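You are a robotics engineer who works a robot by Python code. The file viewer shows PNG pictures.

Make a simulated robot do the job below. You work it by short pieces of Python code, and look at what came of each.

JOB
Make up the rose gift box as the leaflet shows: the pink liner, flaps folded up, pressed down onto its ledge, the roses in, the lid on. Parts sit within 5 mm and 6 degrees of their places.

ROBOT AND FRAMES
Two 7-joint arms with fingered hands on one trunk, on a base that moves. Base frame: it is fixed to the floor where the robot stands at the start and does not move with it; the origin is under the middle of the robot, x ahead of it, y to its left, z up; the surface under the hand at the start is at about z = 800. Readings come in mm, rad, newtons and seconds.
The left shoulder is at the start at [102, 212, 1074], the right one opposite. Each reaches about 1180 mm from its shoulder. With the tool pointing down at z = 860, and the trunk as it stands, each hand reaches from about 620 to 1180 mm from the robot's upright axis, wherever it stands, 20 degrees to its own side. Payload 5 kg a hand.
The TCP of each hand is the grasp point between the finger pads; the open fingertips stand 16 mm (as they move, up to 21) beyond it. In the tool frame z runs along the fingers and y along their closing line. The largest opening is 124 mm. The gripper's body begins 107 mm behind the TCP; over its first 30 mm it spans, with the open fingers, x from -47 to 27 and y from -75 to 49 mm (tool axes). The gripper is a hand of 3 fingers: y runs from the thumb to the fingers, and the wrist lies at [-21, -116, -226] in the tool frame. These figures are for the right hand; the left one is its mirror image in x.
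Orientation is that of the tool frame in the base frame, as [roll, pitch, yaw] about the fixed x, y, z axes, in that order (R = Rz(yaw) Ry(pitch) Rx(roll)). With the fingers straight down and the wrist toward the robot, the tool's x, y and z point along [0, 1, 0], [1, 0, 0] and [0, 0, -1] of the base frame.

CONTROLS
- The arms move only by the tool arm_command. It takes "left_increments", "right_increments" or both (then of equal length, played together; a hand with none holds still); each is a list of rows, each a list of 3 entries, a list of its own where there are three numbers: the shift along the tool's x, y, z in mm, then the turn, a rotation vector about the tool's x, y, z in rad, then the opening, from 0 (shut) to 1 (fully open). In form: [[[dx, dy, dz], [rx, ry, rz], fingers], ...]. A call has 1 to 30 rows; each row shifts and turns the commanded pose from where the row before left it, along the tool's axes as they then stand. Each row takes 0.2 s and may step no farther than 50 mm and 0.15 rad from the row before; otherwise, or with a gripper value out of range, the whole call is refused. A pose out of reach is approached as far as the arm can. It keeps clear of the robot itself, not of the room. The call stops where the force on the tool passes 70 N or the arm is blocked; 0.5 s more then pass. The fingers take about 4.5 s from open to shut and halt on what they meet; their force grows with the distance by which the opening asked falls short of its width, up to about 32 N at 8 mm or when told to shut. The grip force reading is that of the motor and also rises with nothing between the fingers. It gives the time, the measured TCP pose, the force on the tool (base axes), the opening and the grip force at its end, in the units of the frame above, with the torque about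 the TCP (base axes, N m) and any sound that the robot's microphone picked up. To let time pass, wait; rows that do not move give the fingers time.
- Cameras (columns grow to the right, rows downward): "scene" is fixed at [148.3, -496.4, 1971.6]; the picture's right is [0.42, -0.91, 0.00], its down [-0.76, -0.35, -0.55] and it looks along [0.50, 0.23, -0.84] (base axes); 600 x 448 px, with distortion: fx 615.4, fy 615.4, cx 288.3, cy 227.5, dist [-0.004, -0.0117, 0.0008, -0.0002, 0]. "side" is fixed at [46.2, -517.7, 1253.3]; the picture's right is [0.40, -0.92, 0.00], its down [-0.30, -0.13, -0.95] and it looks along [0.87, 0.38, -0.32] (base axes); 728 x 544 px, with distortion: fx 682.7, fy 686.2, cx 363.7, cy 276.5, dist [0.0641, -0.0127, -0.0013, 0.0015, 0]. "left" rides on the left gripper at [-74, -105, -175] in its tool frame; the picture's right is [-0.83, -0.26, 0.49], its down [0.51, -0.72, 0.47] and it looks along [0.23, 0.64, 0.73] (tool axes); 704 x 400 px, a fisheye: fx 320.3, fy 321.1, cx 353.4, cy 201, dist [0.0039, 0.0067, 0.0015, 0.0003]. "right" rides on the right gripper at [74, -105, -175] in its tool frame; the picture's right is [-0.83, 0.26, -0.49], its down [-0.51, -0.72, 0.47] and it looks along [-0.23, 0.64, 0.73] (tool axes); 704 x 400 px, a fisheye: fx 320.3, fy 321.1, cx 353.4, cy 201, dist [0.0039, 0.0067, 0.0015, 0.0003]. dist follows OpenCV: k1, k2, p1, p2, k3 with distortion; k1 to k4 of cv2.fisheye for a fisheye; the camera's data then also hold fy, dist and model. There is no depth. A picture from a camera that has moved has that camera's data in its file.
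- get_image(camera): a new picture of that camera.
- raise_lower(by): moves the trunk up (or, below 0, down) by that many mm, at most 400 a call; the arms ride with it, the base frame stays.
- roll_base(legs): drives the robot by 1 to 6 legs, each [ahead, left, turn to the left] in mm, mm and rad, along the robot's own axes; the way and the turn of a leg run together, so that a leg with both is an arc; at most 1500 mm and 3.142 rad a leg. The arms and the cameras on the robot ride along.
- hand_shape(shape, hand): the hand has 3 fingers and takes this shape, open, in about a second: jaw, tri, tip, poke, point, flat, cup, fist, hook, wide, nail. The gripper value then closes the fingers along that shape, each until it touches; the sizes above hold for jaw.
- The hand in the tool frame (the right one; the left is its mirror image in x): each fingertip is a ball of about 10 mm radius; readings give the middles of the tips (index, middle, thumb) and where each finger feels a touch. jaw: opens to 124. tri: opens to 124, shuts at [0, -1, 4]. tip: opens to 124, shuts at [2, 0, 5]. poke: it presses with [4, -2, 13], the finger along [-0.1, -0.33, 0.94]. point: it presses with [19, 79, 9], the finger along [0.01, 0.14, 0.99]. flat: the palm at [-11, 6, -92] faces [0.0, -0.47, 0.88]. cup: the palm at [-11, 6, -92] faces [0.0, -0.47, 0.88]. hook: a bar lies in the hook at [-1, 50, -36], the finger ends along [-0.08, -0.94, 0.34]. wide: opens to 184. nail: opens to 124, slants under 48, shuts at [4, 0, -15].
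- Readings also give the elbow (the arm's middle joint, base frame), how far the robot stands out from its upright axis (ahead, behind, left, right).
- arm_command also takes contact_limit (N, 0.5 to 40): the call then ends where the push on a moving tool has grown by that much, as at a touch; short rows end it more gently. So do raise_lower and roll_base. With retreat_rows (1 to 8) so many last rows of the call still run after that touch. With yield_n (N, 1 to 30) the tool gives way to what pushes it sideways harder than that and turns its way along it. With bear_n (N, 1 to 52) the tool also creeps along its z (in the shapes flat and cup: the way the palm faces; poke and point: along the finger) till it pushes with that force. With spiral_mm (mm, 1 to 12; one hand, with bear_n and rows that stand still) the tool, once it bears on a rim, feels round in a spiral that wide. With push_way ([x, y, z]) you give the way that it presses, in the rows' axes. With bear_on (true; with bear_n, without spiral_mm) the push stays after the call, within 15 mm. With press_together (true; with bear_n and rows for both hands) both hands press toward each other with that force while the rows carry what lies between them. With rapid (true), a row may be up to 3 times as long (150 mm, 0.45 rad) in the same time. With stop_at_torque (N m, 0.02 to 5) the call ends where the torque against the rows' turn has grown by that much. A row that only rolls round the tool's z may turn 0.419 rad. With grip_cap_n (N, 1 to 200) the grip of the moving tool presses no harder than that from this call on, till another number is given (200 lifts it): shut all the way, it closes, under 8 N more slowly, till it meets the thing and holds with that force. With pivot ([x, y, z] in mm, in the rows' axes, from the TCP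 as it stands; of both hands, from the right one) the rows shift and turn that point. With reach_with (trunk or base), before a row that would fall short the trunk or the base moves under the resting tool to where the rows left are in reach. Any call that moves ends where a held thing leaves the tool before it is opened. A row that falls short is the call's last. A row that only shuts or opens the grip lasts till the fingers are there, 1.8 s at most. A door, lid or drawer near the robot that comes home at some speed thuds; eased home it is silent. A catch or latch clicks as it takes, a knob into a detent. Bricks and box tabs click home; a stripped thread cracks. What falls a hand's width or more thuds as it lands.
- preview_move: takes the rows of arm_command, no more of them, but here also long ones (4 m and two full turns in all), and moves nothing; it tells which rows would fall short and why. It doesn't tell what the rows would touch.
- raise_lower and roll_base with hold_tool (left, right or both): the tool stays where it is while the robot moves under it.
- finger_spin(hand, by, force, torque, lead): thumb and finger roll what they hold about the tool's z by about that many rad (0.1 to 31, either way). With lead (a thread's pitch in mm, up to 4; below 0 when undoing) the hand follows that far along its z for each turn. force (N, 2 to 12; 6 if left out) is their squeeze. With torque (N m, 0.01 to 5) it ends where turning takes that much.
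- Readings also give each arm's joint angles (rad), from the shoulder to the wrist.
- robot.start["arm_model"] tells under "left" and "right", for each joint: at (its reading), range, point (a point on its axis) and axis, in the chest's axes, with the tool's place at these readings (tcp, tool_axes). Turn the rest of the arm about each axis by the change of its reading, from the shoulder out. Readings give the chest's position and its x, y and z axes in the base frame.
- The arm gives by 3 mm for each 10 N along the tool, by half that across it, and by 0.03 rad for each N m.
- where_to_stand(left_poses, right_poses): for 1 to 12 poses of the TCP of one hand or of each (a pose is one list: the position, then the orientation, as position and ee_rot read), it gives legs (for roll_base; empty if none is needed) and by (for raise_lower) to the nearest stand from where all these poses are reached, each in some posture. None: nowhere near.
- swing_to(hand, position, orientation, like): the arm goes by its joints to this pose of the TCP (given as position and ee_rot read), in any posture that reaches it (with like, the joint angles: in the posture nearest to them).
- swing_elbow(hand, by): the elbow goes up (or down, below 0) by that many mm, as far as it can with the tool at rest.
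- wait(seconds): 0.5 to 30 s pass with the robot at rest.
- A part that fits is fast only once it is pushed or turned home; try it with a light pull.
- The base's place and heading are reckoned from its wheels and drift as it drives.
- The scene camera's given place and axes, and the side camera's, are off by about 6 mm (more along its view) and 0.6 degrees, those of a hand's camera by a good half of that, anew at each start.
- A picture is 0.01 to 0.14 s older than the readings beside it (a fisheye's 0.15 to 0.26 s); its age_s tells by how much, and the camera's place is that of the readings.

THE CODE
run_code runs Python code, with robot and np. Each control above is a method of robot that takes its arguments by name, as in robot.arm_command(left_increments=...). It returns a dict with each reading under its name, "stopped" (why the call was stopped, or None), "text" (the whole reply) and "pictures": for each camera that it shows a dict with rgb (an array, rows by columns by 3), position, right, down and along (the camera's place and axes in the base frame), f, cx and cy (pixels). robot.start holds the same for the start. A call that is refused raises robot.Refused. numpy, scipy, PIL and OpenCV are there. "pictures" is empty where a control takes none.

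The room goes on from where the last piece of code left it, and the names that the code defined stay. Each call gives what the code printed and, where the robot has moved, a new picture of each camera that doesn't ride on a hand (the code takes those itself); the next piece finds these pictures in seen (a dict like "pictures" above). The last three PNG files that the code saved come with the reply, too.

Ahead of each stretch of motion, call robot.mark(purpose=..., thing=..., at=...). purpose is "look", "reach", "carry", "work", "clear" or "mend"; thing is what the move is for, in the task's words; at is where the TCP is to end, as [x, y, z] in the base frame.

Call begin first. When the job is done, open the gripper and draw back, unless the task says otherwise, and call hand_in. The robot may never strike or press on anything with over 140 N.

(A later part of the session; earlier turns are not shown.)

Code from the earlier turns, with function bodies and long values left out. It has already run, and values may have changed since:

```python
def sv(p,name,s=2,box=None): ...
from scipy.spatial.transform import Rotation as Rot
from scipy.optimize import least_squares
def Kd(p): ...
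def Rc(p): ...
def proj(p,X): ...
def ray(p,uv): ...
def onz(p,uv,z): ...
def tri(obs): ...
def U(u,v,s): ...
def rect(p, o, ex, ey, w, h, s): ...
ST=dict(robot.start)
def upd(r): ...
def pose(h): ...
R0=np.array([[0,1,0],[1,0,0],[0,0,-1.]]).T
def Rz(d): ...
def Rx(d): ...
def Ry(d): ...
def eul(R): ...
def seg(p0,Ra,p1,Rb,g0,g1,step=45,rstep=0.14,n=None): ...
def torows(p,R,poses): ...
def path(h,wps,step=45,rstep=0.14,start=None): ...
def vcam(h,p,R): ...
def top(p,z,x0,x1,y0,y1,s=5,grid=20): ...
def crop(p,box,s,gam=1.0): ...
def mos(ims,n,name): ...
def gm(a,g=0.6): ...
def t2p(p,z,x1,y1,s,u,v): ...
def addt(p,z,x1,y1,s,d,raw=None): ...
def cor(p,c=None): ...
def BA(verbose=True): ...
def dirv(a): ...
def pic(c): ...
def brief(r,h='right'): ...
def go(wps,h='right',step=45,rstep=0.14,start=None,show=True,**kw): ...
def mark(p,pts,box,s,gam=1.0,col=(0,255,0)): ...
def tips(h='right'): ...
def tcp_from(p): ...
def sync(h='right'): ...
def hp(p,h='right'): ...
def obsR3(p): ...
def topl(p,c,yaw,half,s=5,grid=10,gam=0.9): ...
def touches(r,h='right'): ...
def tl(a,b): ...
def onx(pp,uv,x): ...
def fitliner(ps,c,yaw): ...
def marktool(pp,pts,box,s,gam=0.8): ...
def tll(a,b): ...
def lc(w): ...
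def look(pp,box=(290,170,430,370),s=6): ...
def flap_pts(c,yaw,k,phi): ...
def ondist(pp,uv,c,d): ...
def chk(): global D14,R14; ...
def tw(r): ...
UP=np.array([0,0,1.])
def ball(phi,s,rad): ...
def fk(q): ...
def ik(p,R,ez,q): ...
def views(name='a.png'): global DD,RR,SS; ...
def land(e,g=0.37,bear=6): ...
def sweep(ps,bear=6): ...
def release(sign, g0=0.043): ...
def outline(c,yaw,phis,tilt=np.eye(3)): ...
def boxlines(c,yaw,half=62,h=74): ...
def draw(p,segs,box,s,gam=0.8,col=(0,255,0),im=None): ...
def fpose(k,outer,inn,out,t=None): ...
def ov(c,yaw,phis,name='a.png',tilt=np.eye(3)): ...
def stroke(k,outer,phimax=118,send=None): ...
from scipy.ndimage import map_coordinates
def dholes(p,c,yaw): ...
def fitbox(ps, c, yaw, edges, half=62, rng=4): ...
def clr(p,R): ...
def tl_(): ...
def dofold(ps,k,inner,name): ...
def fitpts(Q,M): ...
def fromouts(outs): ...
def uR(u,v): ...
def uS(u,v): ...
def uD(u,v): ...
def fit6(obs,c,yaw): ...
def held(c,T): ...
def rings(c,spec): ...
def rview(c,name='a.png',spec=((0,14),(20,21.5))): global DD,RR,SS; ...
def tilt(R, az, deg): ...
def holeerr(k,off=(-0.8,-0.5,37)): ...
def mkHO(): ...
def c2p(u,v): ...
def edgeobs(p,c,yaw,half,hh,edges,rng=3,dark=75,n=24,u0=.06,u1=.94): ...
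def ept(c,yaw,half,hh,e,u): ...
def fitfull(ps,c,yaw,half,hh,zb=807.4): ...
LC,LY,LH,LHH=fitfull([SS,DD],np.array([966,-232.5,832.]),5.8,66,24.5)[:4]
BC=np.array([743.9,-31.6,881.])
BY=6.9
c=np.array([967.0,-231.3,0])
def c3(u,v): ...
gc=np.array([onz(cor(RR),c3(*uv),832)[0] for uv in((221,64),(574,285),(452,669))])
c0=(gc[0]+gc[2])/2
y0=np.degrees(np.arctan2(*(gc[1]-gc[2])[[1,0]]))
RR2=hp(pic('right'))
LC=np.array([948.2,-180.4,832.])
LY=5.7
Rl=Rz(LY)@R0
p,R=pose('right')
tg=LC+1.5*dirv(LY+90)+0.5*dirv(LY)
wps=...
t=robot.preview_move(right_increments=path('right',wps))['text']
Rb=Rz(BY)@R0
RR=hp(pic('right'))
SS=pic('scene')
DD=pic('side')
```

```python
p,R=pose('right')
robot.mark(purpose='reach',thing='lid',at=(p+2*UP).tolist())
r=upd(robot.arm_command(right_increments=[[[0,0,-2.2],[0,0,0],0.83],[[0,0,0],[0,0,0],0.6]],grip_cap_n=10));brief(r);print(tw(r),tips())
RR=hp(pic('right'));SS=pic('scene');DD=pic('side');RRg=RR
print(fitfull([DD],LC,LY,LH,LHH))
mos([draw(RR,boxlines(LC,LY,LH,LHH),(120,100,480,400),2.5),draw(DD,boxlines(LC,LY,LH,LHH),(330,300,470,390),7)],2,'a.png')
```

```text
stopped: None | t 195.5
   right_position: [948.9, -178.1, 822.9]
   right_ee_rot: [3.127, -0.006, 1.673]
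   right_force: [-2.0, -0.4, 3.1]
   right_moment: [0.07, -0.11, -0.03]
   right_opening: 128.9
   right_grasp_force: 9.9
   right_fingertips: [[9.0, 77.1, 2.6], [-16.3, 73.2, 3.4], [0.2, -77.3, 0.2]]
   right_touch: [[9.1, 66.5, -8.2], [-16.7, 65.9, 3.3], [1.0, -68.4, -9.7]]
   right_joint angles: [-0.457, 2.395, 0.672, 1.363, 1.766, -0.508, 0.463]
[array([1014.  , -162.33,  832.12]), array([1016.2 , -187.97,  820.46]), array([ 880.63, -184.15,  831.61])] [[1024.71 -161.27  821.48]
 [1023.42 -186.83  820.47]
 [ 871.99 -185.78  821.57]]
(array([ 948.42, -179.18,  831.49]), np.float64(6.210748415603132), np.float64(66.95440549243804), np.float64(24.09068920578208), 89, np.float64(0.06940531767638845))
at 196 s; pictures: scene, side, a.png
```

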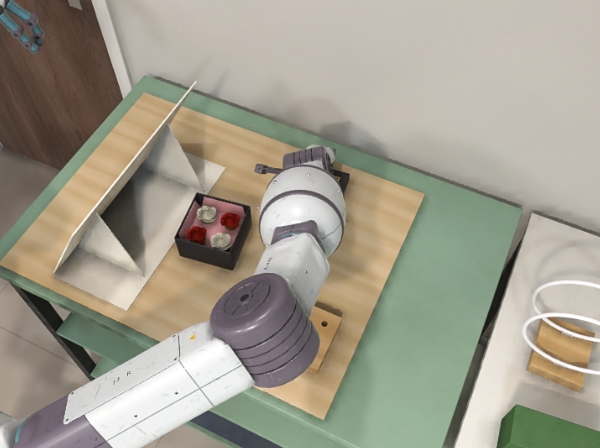

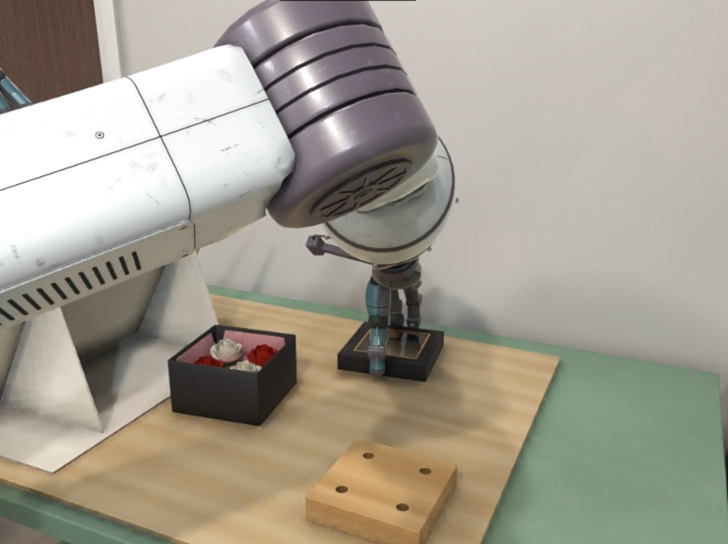

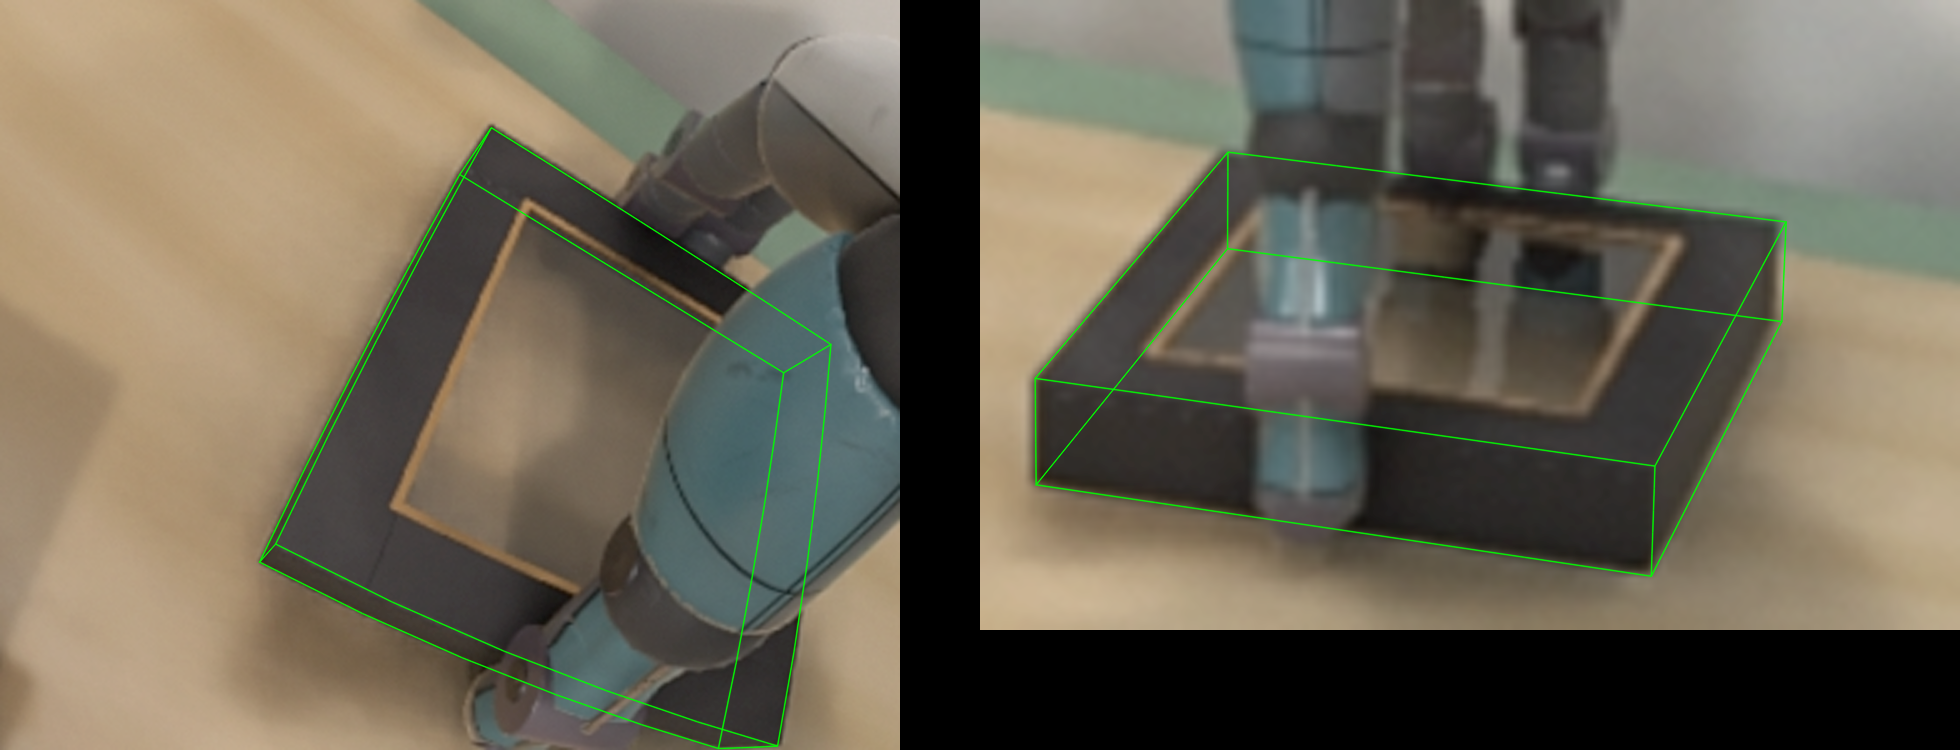

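```python
p,R=pose('right')
robot.mark(purpose='carry',thing='lid',at=[BC[0],BC[1],874.])
r=go([(p+4*UP,R,0.6,4),(p+20*UP,R,0.6,8)]);print(tw(r))
RR=hp(pic('right'));SS=pic('scene');DD=pic('side')
p1,R1_=pose('right');L=LC+(p1-p)
mos([draw(RR,boxlines(L,LY,LH,LHH),(120,100,480,400),2.5),draw(DD,boxlines(L,LY,LH,LHH),(330,290,470,390),7)],2,'a.png')
```

```text
stopped: None | t 196.6
   right_position: [950.9, -178.6, 842.8]
   right_ee_rot: [3.133, -0.004, 1.671]
   right_force: [0.0, 0.0, -0.6]
   right_moment: [-0.02, -0.01, -0.01]
   right_opening: 128.9
   right_grasp_force: 10.4
   right_fingertips: [[8.8, 76.4, 2.6], [-15.9, 74.7, 4.9], [0.2, -77.3, 0.2]]
   right_touch: [[9.7, 66.3, -8.2], [-16.1, 65.1, 4.1], [0.6, -68.2, -9.3]]
   right_joint angles: [-0.436, 2.389, 0.686, 1.36, 1.787, -0.545, 0.438]
[array([1015.83, -162.36,  851.61]), array([1017.32, -188.09,  839.2 ]), array([ 882.91, -184.87,  851.52])]
at 197 s; pictures: scene, side, a.png
```

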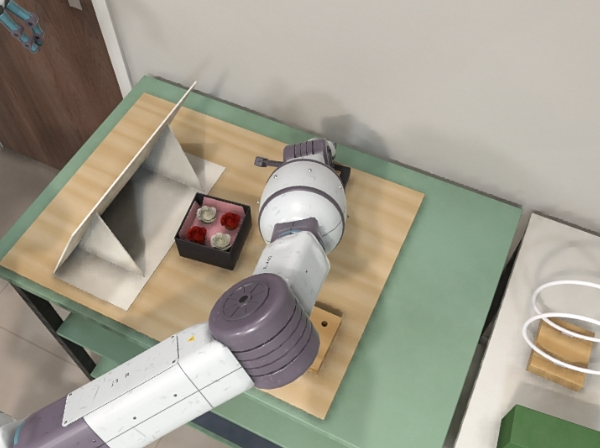

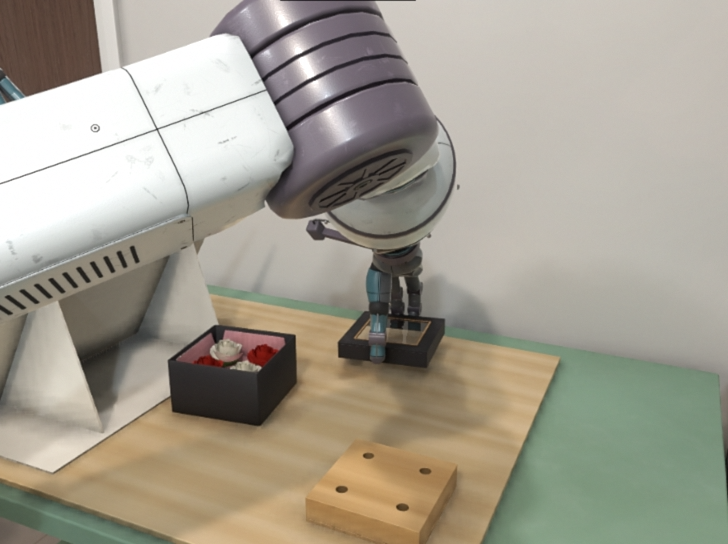

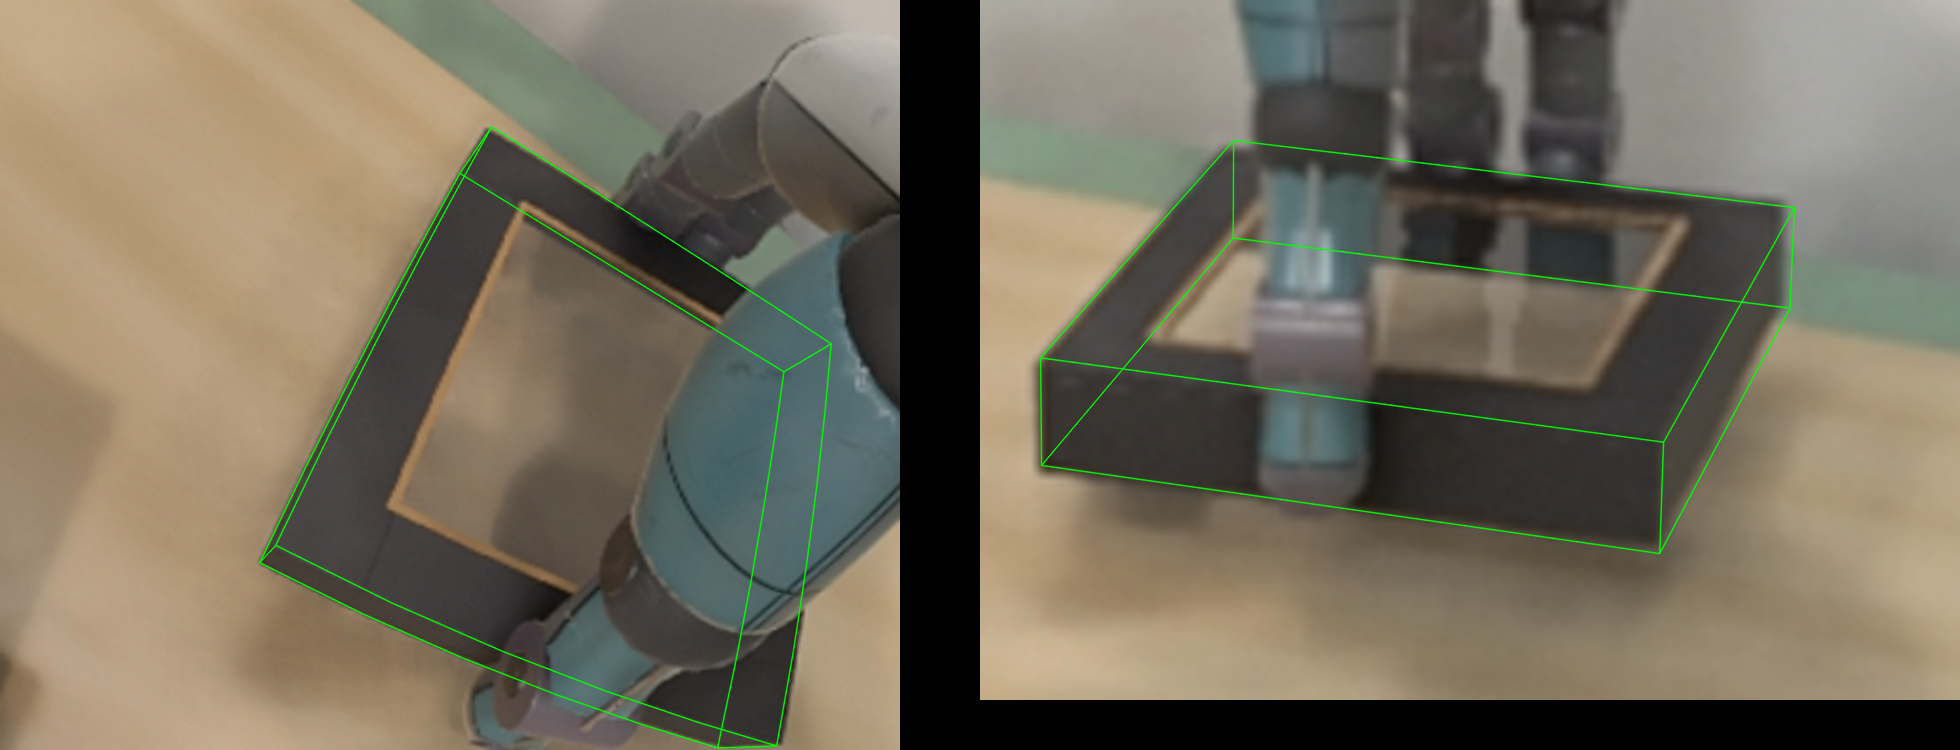

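```python
def e6(c,Q,half,hh,e,u): return c+Q@ept(np.zeros(3),0,half,hh,e,u)
def sil(cp,c,Q,half,hh):
    o=Q.T@(cp['position']-c);vis=[o@dirv(90+90*k)>half for k in range(4)];E=[]
    for k in range(4):
        E.append((k,'b') if vis[k] else (k,'t'))
        if vis[k]!=vis[(k-1)%4]: E.append((k,'v'))
    return E
def obs6(p,c,Q,half,hh,rng=3,dark=75,n=24,edges=None):
    obs=[];cp=cor(p);g=(p['rgb'].astype(float).mean(2));cen=proj(cp,c-hh/2*UP)[0]
    for e in edges or sil(cp,c,Q,half,hh):
        for u in np.linspace(.06,.94,n if e[1]!='v' else 6):
            uv=proj(cp,e6(c,Q,half,hh,e,u))[0];t=proj(cp,e6(c,Q,half,hh,e,u+.01))[0]-uv;t/=np.linalg.norm(t);nn=np.array([-t[1],t[0]])
            if not(6<uv[0]<g.shape[1]-7 and 6<uv[1]<g.shape[0]-7): continue
            if nn@(uv-cen)<0:nn=-nn
            ss=np.arange(-rng-2,rng+2.01,.25);v=map_coordinates(g,[uv[1]+ss*nn[1],uv[0]+ss*nn[0]],order=1)
            d=np.gradient(v);i=d[8:-8].argmax()+8
            if v[i-8]<dark and v[i+8]-v[i-8]>35:
                w=np.clip(d[i-4:i+5],0,None);obs.append((cp,e,u,uv+nn*(ss[i-4:i+5]@w/w.sum()),nn))
    return obs
def fit6(ps,c,Q,half,hh,extra=None):
    for it in range(2):
        obs=sum([obs6(p,c,Q,half,hh) for p in ps],[])
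        def f(x):
            c1=c+x[:3];Q1=Rot.from_rotvec(x[3:]/100).as_matrix()@Q
            return np.array([(proj(cp,e6(c1,Q1,half,hh,e,u))[0]-q)@n for cp,e,u,q,n in obs]+list(x*0.02)+(extra(c1,Q1) if extra else []))
        s=least_squares(f,np.zeros(6),loss='cauchy',f_scale=0.4);c=c+s.x[:3];Q=Rot.from_rotvec(s.x[3:]/100).as_matrix()@Q
    print('fit',c,Rot.from_matrix(Q).as_euler('xyz',degrees=True),len(obs),np.median(abs(s.fun)).round(2))
    return c,Q
LH=66.7;LHH=24.5
p,R=pose('right')
for ps in([DD],[RR],[DD,RR]):
    c,Q=fit6(ps,L,Rz(LY),LH,LHH);print('  tool',R.T@(c-p))
Lt=R.T@(c-p);Qt=R.T@Q
print('on table:');fit6([RRg],LC,Rz(LY),LH,LHH)
```

```text
fit [ 948.9  -179.65  852.  ] [-1.24  0.18  6.26] 75 0.06
  tool [-0.81 -2.02 -9.22]
fit [ 950.04 -179.95  852.89] [-1.44  0.42  5.77] 58 0.13
  tool [ -1.22  -0.9  -10.11]
fit [ 950.03 -179.94  852.61] [-1.46  0.14  5.87] 134 0.15
  tool [-1.21 -0.91 -9.82]
on table:
fit [ 947.66 -179.83  833.9 ] [ 0.26 -0.07  5.98] 54 0.13
at 197 s; pictures: none, as the robot has not moved
```

```python
BC=np.array([743.95,-31.6,881.]);BY=7.0
Rb=Rz(BY)@Qt.T;tg=BC+(LHH+10)*UP-Rb@Lt;print(tg)
p,R=pose('right')
wps=[(p+np.array([-6,4,30]),R,0.6,30),(p+np.array([-25,18,66]),Rb,0.6,35),(p+np.array([-55,40,82]),Rb,0.6,40),(tg+np.array([22,-16,18]),Rb,0.6,38),(tg+np.array([3,-2,12]),Rb,0.6,25),(tg,Rb,0.6,7)]
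t=robot.preview_move(right_increments=path('right',wps))['text'];print(t,clr(tg,Rb))
assert t.startswith('every row')
r=go(wps);print(tw(r))
RR=hp(pic('right'));SS=pic('scene');DD=pic('side')
def l6(c,Q,half=LH,hh=LHH): return [[c+Q@q for q in s] for s in boxlines(np.zeros(3),0,half,hh)]
def lidview():
    p,R=pose('right');sg=l6(p+R@Lt,R@Qt);bx=boxlines(BC,BY)
    def d2(pp,box,s): return draw(pp,bx,box,s,col=(255,255,0),im=draw(pp,sg,box,s,0.6))
    mos([d2(RR,(190,130,460,400),3.3),np.vstack([d2(SS,(160,160,270,280),4)[:,:440],d2(DD,(160,290,307,430),3)[:,:440]])],2,'a.png')
    mos([crop(RR,(190,130,460,400),3.3,0.6),crop(DD,(160,290,310,430),6,0.5)],2,'b.png')
lidview()
```

```text
[744.78 -29.99 905.73]
every row is in reach
right fingertips at the last pose, as now bent (base frame): [[818.0, -12.0, 904.0], [819.0, -37.0, 901.0], [667.0, -39.0, 904.0]] 112.0
stopped: None | t 199.8
   right_position: [744.6, -29.4, 902.5]
   right_ee_rot: [3.13, -0.026, 1.689]
   right_force: [0.2, -0.8, -0.7]
   right_moment: [-0.02, 0.02, 0.0]
   right_opening: 131.2
   right_grasp_force: 10.1
   right_fingertips: [[9.1, 77.3, 1.1], [-16.5, 75.0, 2.9], [-0.4, -74.9, 0.6]]
   right_touch: [[8.9, 66.5, -8.7], [-16.3, 66.7, 2.9], [0.2, -66.7, -8.4]]
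   right_joint angles: [-0.061, 2.32, 0.564, 2.066, 1.281, -0.674, 1.199]
[array([809.51, -12.98, 912.2 ]), array([812.78, -37.66, 899.95]), array([678.27, -37.28, 910.13])]
at 200 s; pictures: scene, side, a.png, b.png
```

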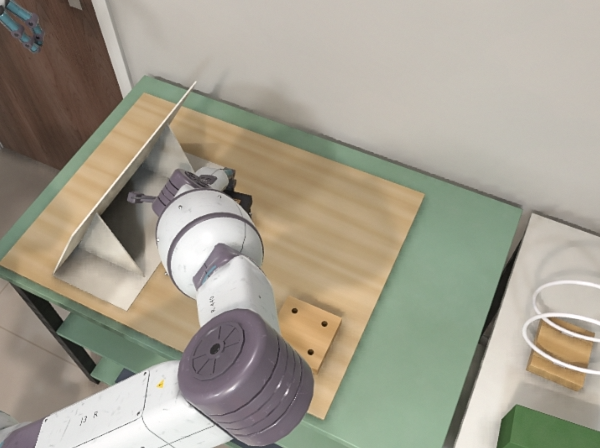

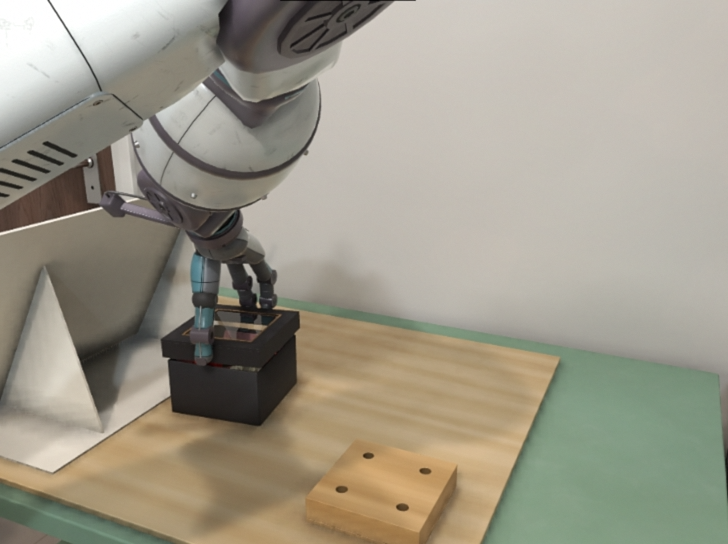

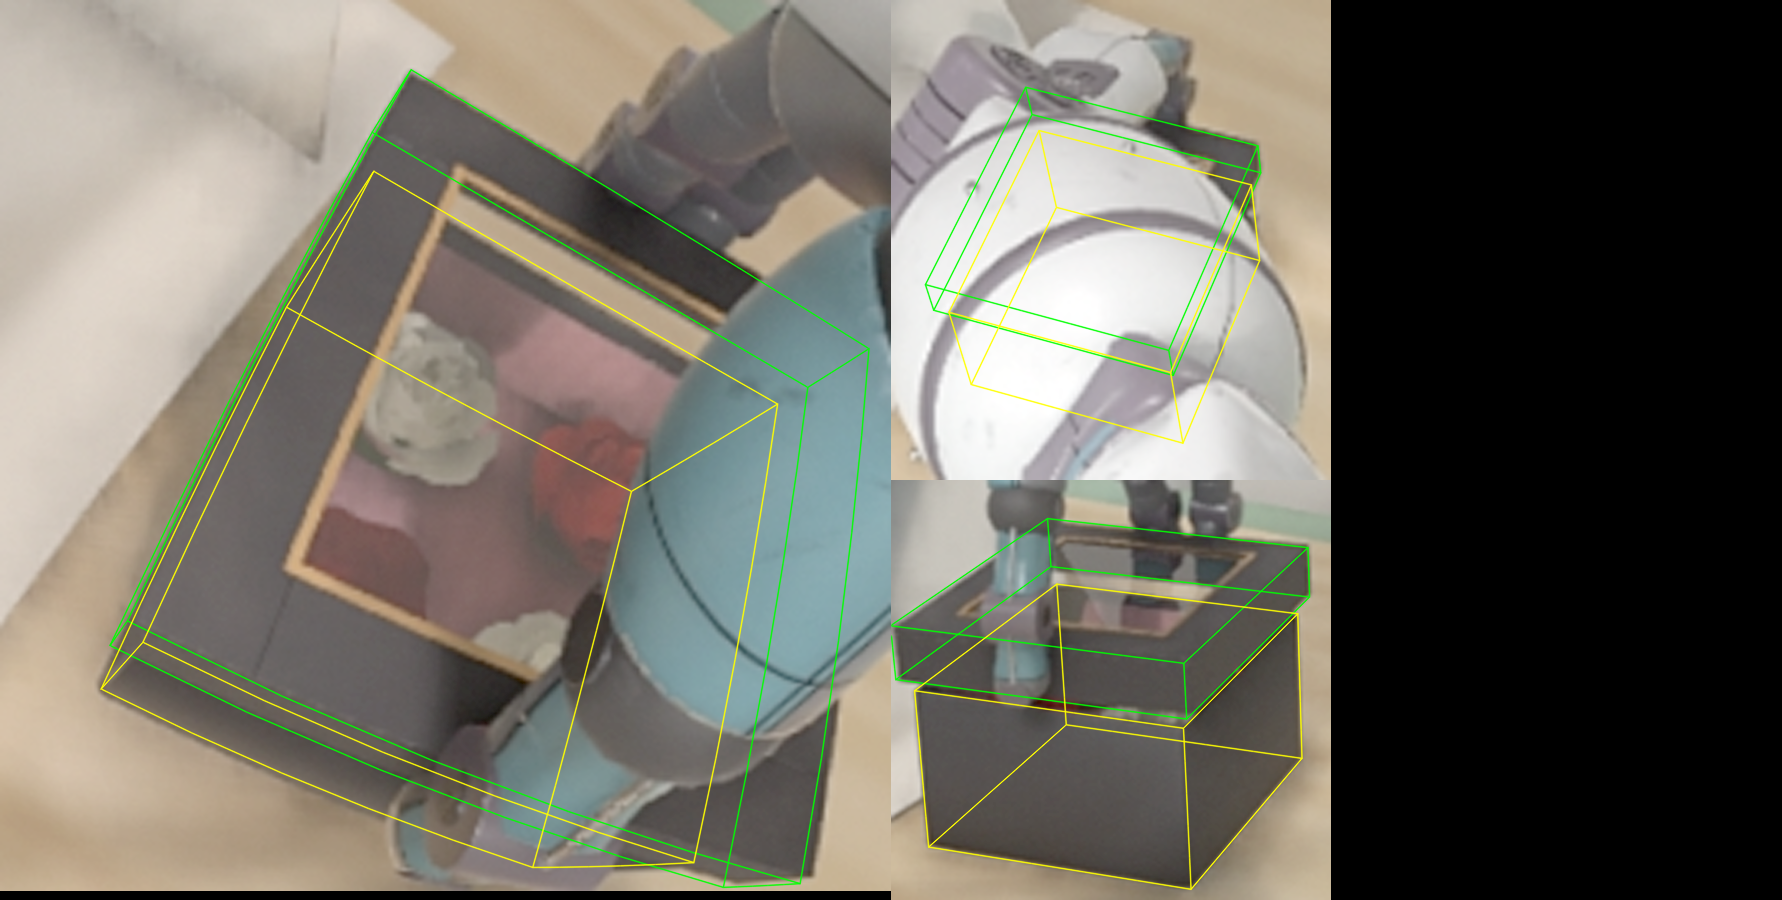

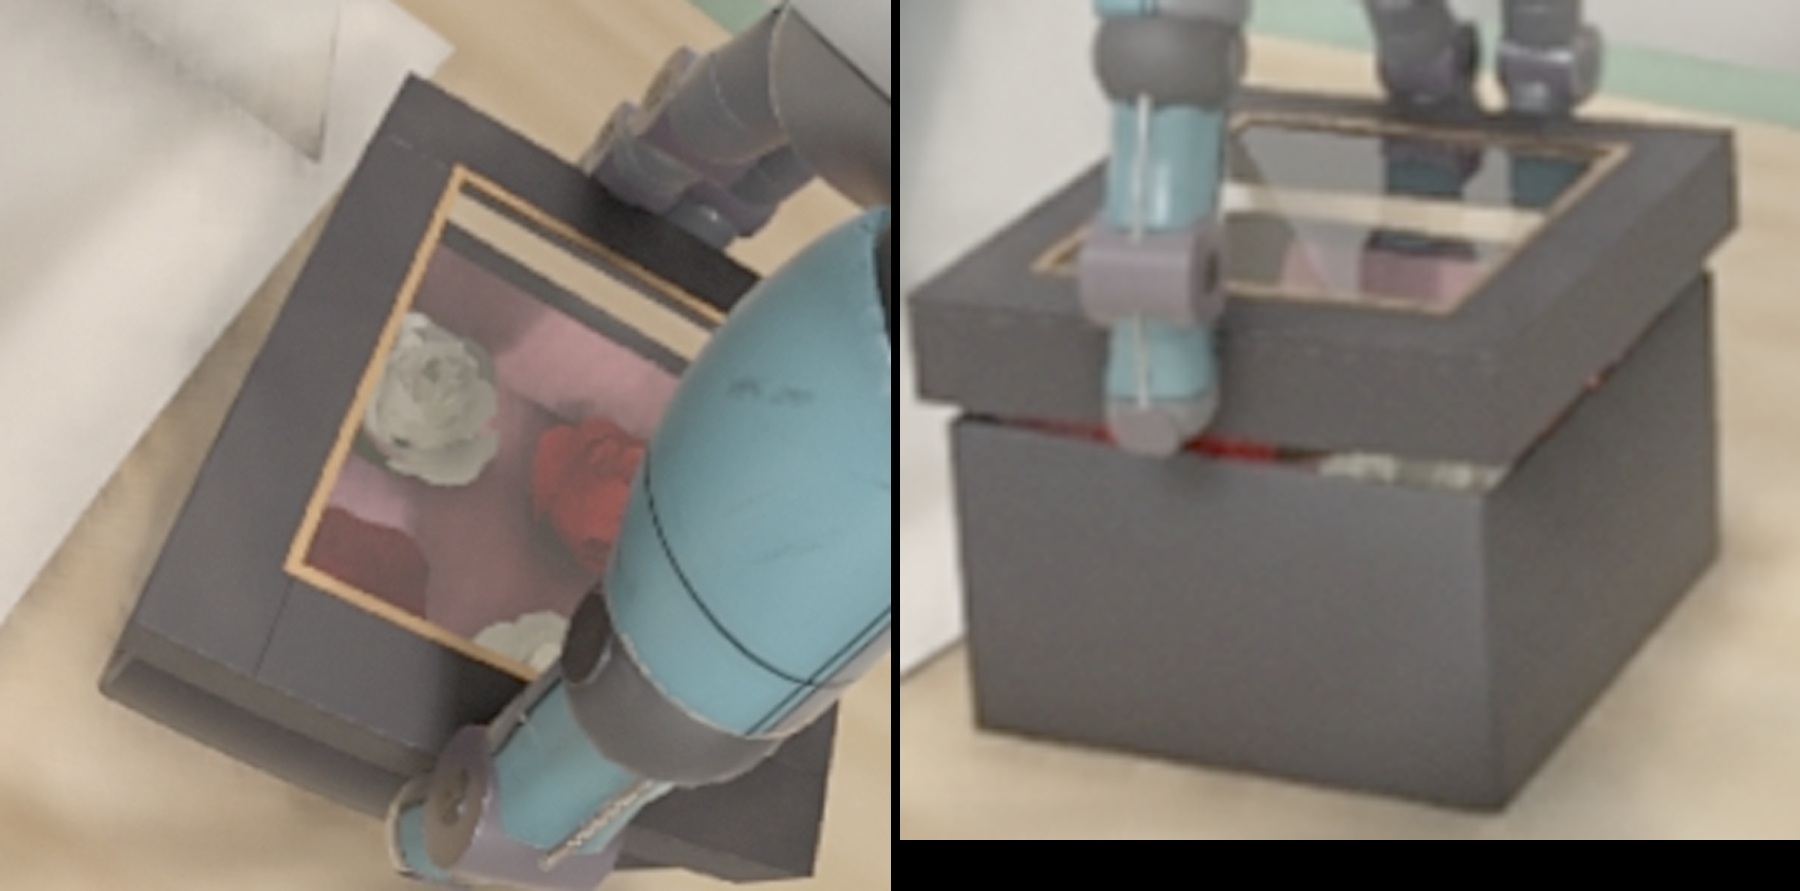

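```python
p,R=pose('right')
def fit6e(pe,c,Q,half,hh,prior=0.02,pr=None,dark=75):
    for it in range(2):
        obs=sum([obs6(pp,c,Q,half,hh,rng=2,edges=e,dark=dark) for pp,e in pe],[])
        def f(x):
            c1=c+x[:3];Q1=Rot.from_rotvec(x[3:]/100).as_matrix()@Q
            return np.array([(proj(cp,e6(c1,Q1,half,hh,e,u))[0]-q)@n for cp,e,u,q,n in obs]+list(x*prior))
        s=least_squares(f,np.zeros(6),loss='cauchy',f_scale=0.4);c=c+s.x[:3];Q=Rot.from_rotvec(s.x[3:]/100).as_matrix()@Q
    print('fit',c,Rot.from_matrix(Q).as_euler('xyz',degrees=True),len(obs),np.median(abs(s.fun)).round(2))
    return c,Q
print('pred',p+R@Lt,Rot.from_matrix(R@Qt).as_euler('xyz',degrees=True))
# gold frame corners in hand cam (now vs when Lt was fitted)
def c33(u,v): return (190+(u+.5)/3.3-.5,130+(v+.5)/3.3-.5)
cl=p+R@Lt
for uv in((459,171),(293,567)): g=onz(cor(RR),c33(*uv),cl[2])[0];print('gold',Rz(BY).T@(g-cl))
print('lid FL',Rz(BY).T@(onz(cor(RR),c33(412,71),cl[2])[0]-cl))
print('box far rim',[Rz(BY).T@(onz(cor(RR),c33(*uv),881)[0]-BC) for uv in((450,219),(688,361))])
print('box NL bottom',Rz(BY).T@(onz(cor(RR),c33(99,690),807.4)[0]-BC))
def s6(u,v): return (160+(u-900+.5)/6-.5,290+(v+.5)/6-.5)
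P={(-1,1,0):(909,299),(-1,1,1):(916,398),(1,-1,0):(1733,130),(1,-1,1):(1736,230),(-1,-1,1):(1497,466)}
def f(x):
    Q=Rot.from_rotvec(x[3:]/100).as_matrix()@R@Qt
    return np.concatenate([proj(cor(DD),cl+x[:3]+Q@np.array([k[0]*LH,k[1]*LH,-k[2]*LHH]))[0]-s6(*uv) for k,uv in P.items()]+[x*0.1])
s=least_squares(f,np.zeros(6));print('side manual',cl+s.x[:3],s.x[3:]*.573,s.fun.round(1))
fit6e([(DD,[(3,'t'),(0,'t'),(1,'v'),(3,'v')]),(SS,[(3,'t'),(3,'v')])],cl,R@Qt,LH,LHH,prior=np.array([.05,.05,.05,.5,.5,.5]))
```

```text
pred [743.75 -30.97 912.28] [-0.2  -0.04  6.9 ]
gold [47.54 47.13  0.  ]
gold [-46.05  46.22   0.  ]
lid FL [66.37 66.13  0.  ]
box far rim [array([60.99, 39.93,  0.  ]), array([ 59.51, -32.09,   0.  ])]
box NL bottom [-62.61  62.24 -73.6 ]
side manual [748.36 -28.54 910.31] [-1.14  0.32  0.47] [-0.5 -0.8  0.3  0.7 -0.1  0.1  0.2 -0.1  0.2  0.1  0.5  0.2 -0.2 -0.2  0.1  0.1]
fit [744.58 -31.11 912.35] [-1.27  0.15  7.38] 57 0.06
at 200 s; pictures: none, as the robot has not moved
```

```python
p,R=pose('right');Rn=Rot.from_rotvec(np.radians(0.7)*dirv(BY)).as_matrix()@R
d=np.array([-0.6,-0.5,0])
r=go([(p+d-3*UP,Rn,0.6,4),(p+d-12*UP,Rn,0.6,2.3),(p+d-31*UP,Rn,0.6,3.2)],contact_limit=5);print(tw(r))
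RR=hp(pic('right'));SS=pic('scene');DD=pic('side');lidview()
```

```text
stopped: None | t 202.4
   right_position: [744.0, -30.7, 874.8]
   right_ee_rot: [3.13, -0.038, 1.69]
   right_force: [0.2, -0.2, 2.4]
   right_moment: [0.03, -0.14, -0.02]
   right_opening: 131.3
   right_grasp_force: 10.3
   right_fingertips: [[8.9, 76.8, 1.9], [-15.0, 73.9, 3.5], [-0.4, -74.9, 0.6]]
   right_touch: [[8.8, 66.8, -8.2], [-14.8, 67.8, 2.7], [0.0, -67.4, -9.7]]
   right_joint angles: [-0.11, 2.309, 0.56, 2.07, 1.204, -0.653, 1.253]
[array([809.22, -14.38, 884.1 ]), array([813.1 , -37.25, 872.33]), array([677.01, -39.06, 883.71])]
Traceback (most recent call last):
  File "code114", line 4, in <module>
    RR=hp(pic('right'));SS=pic('scene');DD=pic('side');lidview()
  File "code13", line 3, in hp
    q=dict(p);v=vcam(h,*pose(h))
                ~~~~^^^^^^^^^^^^
  File "code3", line 34, in vcam
    c=dict(P[h]); c['position']=np.array(p,float)+R@CAM[h][0]; A=CAM[h][1]@R.T
           ~^^^
KeyError: 'right'
at 202 s; pictures: scene, side
```

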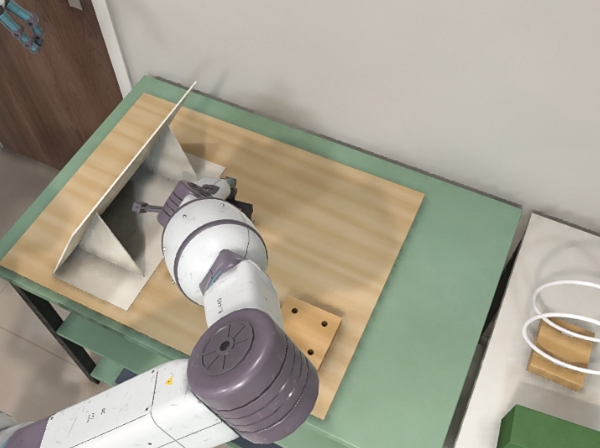

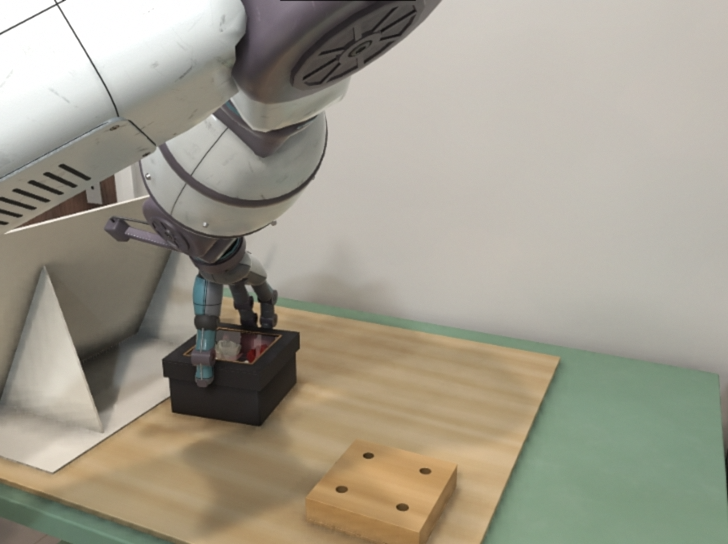

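```python
P={k:pic(k) for k in('right','left','scene','side')}
RR=hp(pic('right'));SS=pic('scene');DD=pic('side');lidview()
p,R=pose('right');print('pred',p+R@Lt,Rot.from_matrix(R@Qt).as_euler('xyz',degrees=True))
fit6e([(DD,[(3,'t'),(0,'t'),(1,'v'),(3,'v')]),(SS,[(3,'t'),(3,'v')])],p+R@Lt,R@Qt,LH,LHH,prior=np.array([.05,.05,.05,.2,.2,.2]))
print(ST['text'][-400:])
```

```text
pred [743.17 -32.39 884.56] [ 0.49 -0.04  6.95]
fit [743.16 -31.59 883.91] [0.2  0.22 7.32] 55 0.09
11, 2.309, 0.56, 2.07, 1.204, -0.653, 1.253]
right_elbow: [353.6, -353.2, 1305.6]
right joints allow a turn about the tool's z of: [2.094, -0.349]
trunk travel left (down, up): [-266.0, 298.0]
robot x, y, heading: [3.1, 200.3, 0.002]
stands out: [900.0, 298.0, 588.0, 649.0]
chest position: [84.9, 199.9, 1088.4]
chest axes: [[0.8031, -0.0003, -0.5958], [0.0003, 1.0, 0.0], [0.5958, -0.0002, 0.8031]]
at 202 s; pictures: a.png, b.png
```

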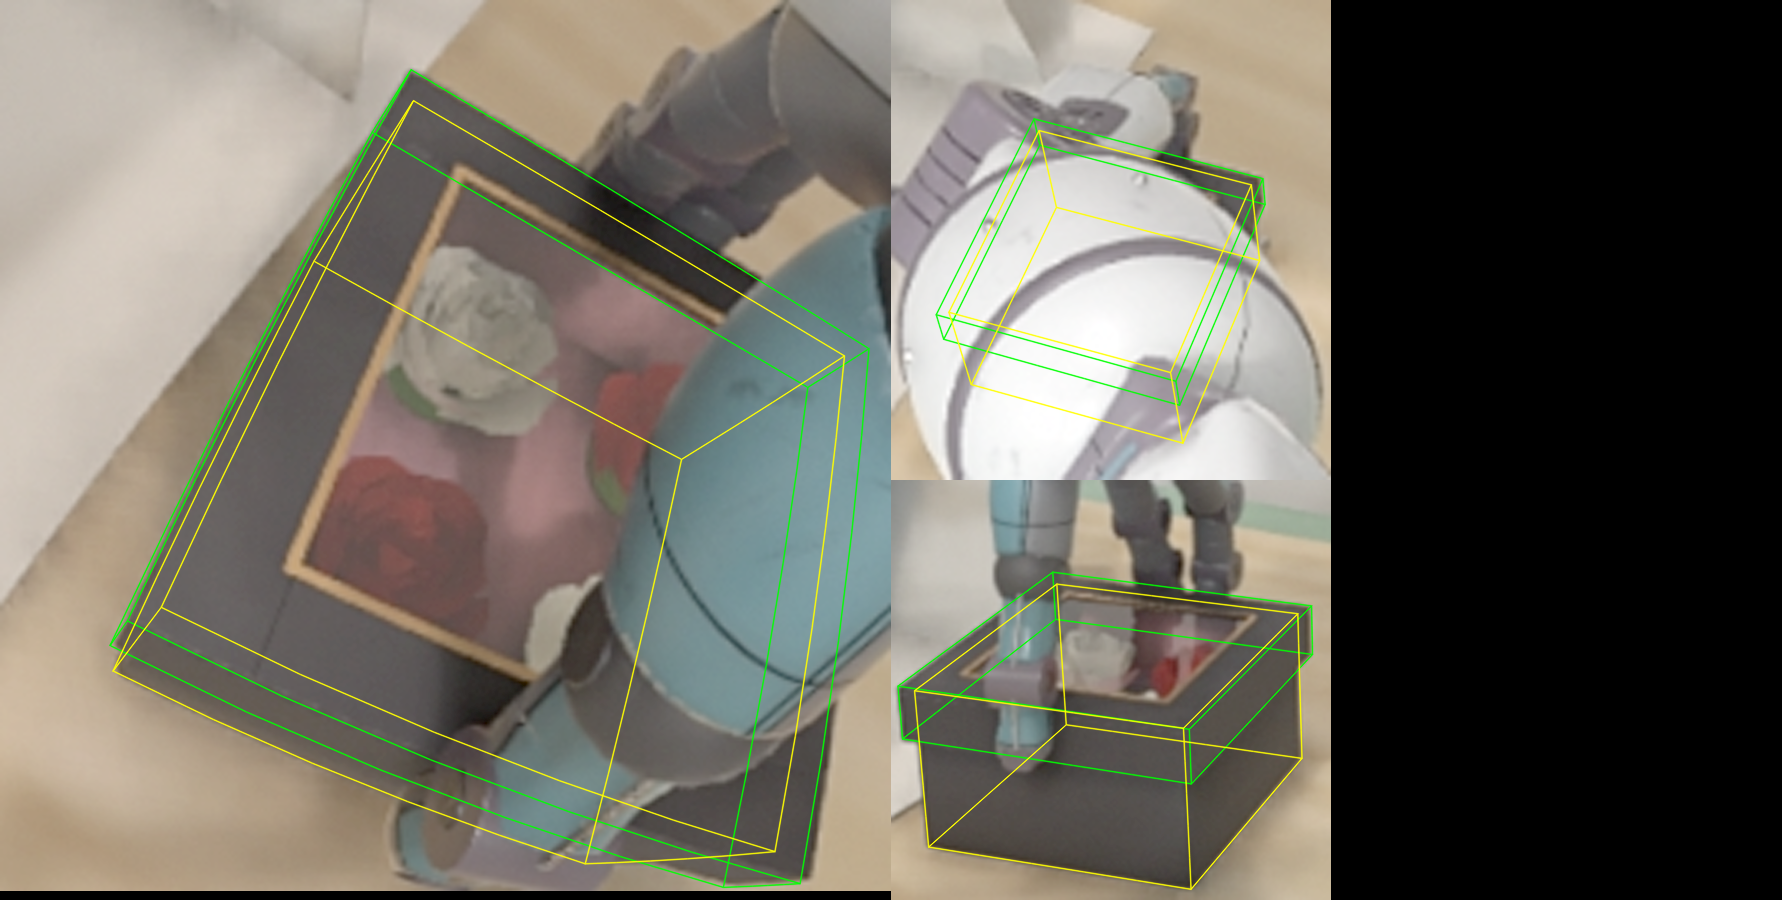

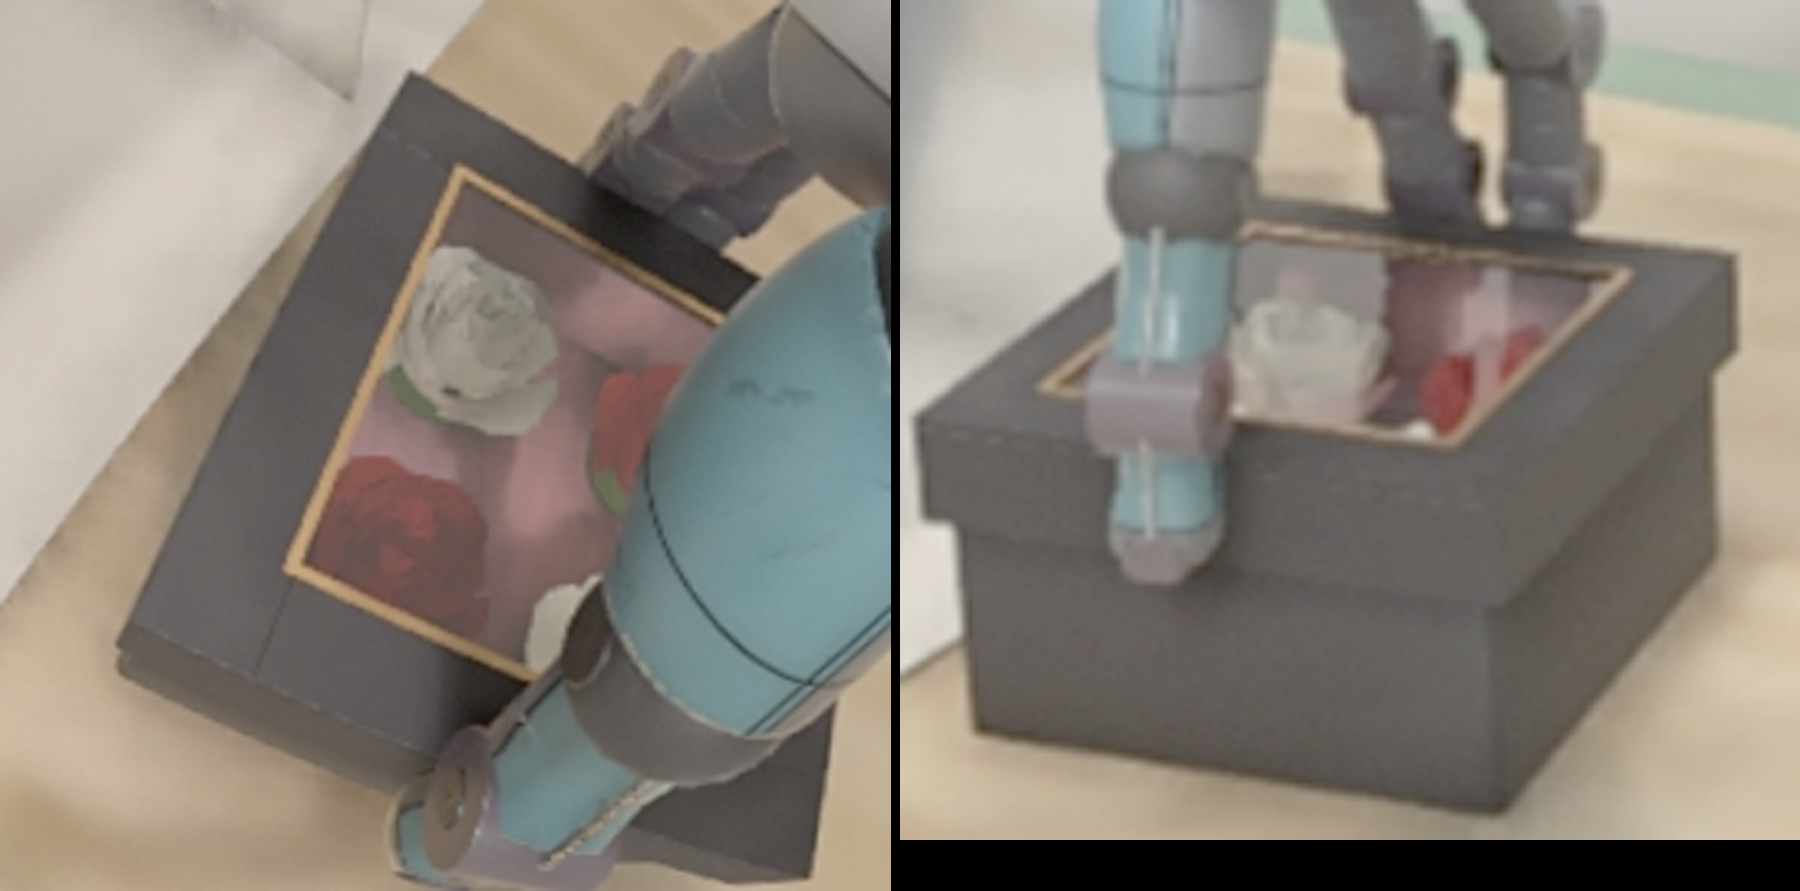

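```python
p,R=pose('right')
robot.mark(purpose='work',thing='lid',at=(p-2*UP).tolist())
q=p+np.array([0.3,0,-5])
r=go([(q,R,0.6,1.26),(q,R,0.6),(q,R,0.6)],contact_limit=14);print(tw(r))
RR=hp(pic('right'));SS=pic('scene');DD=pic('side');lidview()
p,R=pose('right');print('pred',p+R@Lt)
fit6e([(DD,[(3,'t'),(0,'t'),(1,'v'),(3,'v')]),(SS,[(3,'t'),(3,'v')])],BC+3*UP,Rz(BY),LH,LHH,prior=np.array([.05,.05,.05,.2,.2,.2]))
```

```text
stopped: None | t 203.9
   right_position: [744.9, -30.3, 873.6]
   right_ee_rot: [3.124, -0.038, 1.69]
   right_force: [0.0, -0.6, 6.9]
   right_mean force: [0.19, 0.81, 7.16]
   right_moment: [0.0, -0.2, 0.0]
   right_opening: 131.6
   right_grasp_force: 10.2
   right_fingertips: [[8.9, 76.8, 1.9], [-15.0, 73.9, 3.5], [0.3, -75.5, 0.4]]
   right_touch: [[10.3, 66.4, -8.9], [-15.1, 65.1, 3.1], [0.7, -66.8, -8.9]]
   right_joint angles: [-0.115, 2.309, 0.562, 2.072, 1.19, -0.651, 1.264]
[array([809.48, -12.58, 884.05]), array([811.37, -37.46, 871.07]), array([678.38, -37.86, 881.34])]
pred [744.01 -32.   883.35]
fit [743.38 -31.46 882.72] [ 0.21 -0.18  7.48] 56 0.09
at 204 s; pictures: scene, side, a.png, b.png
```

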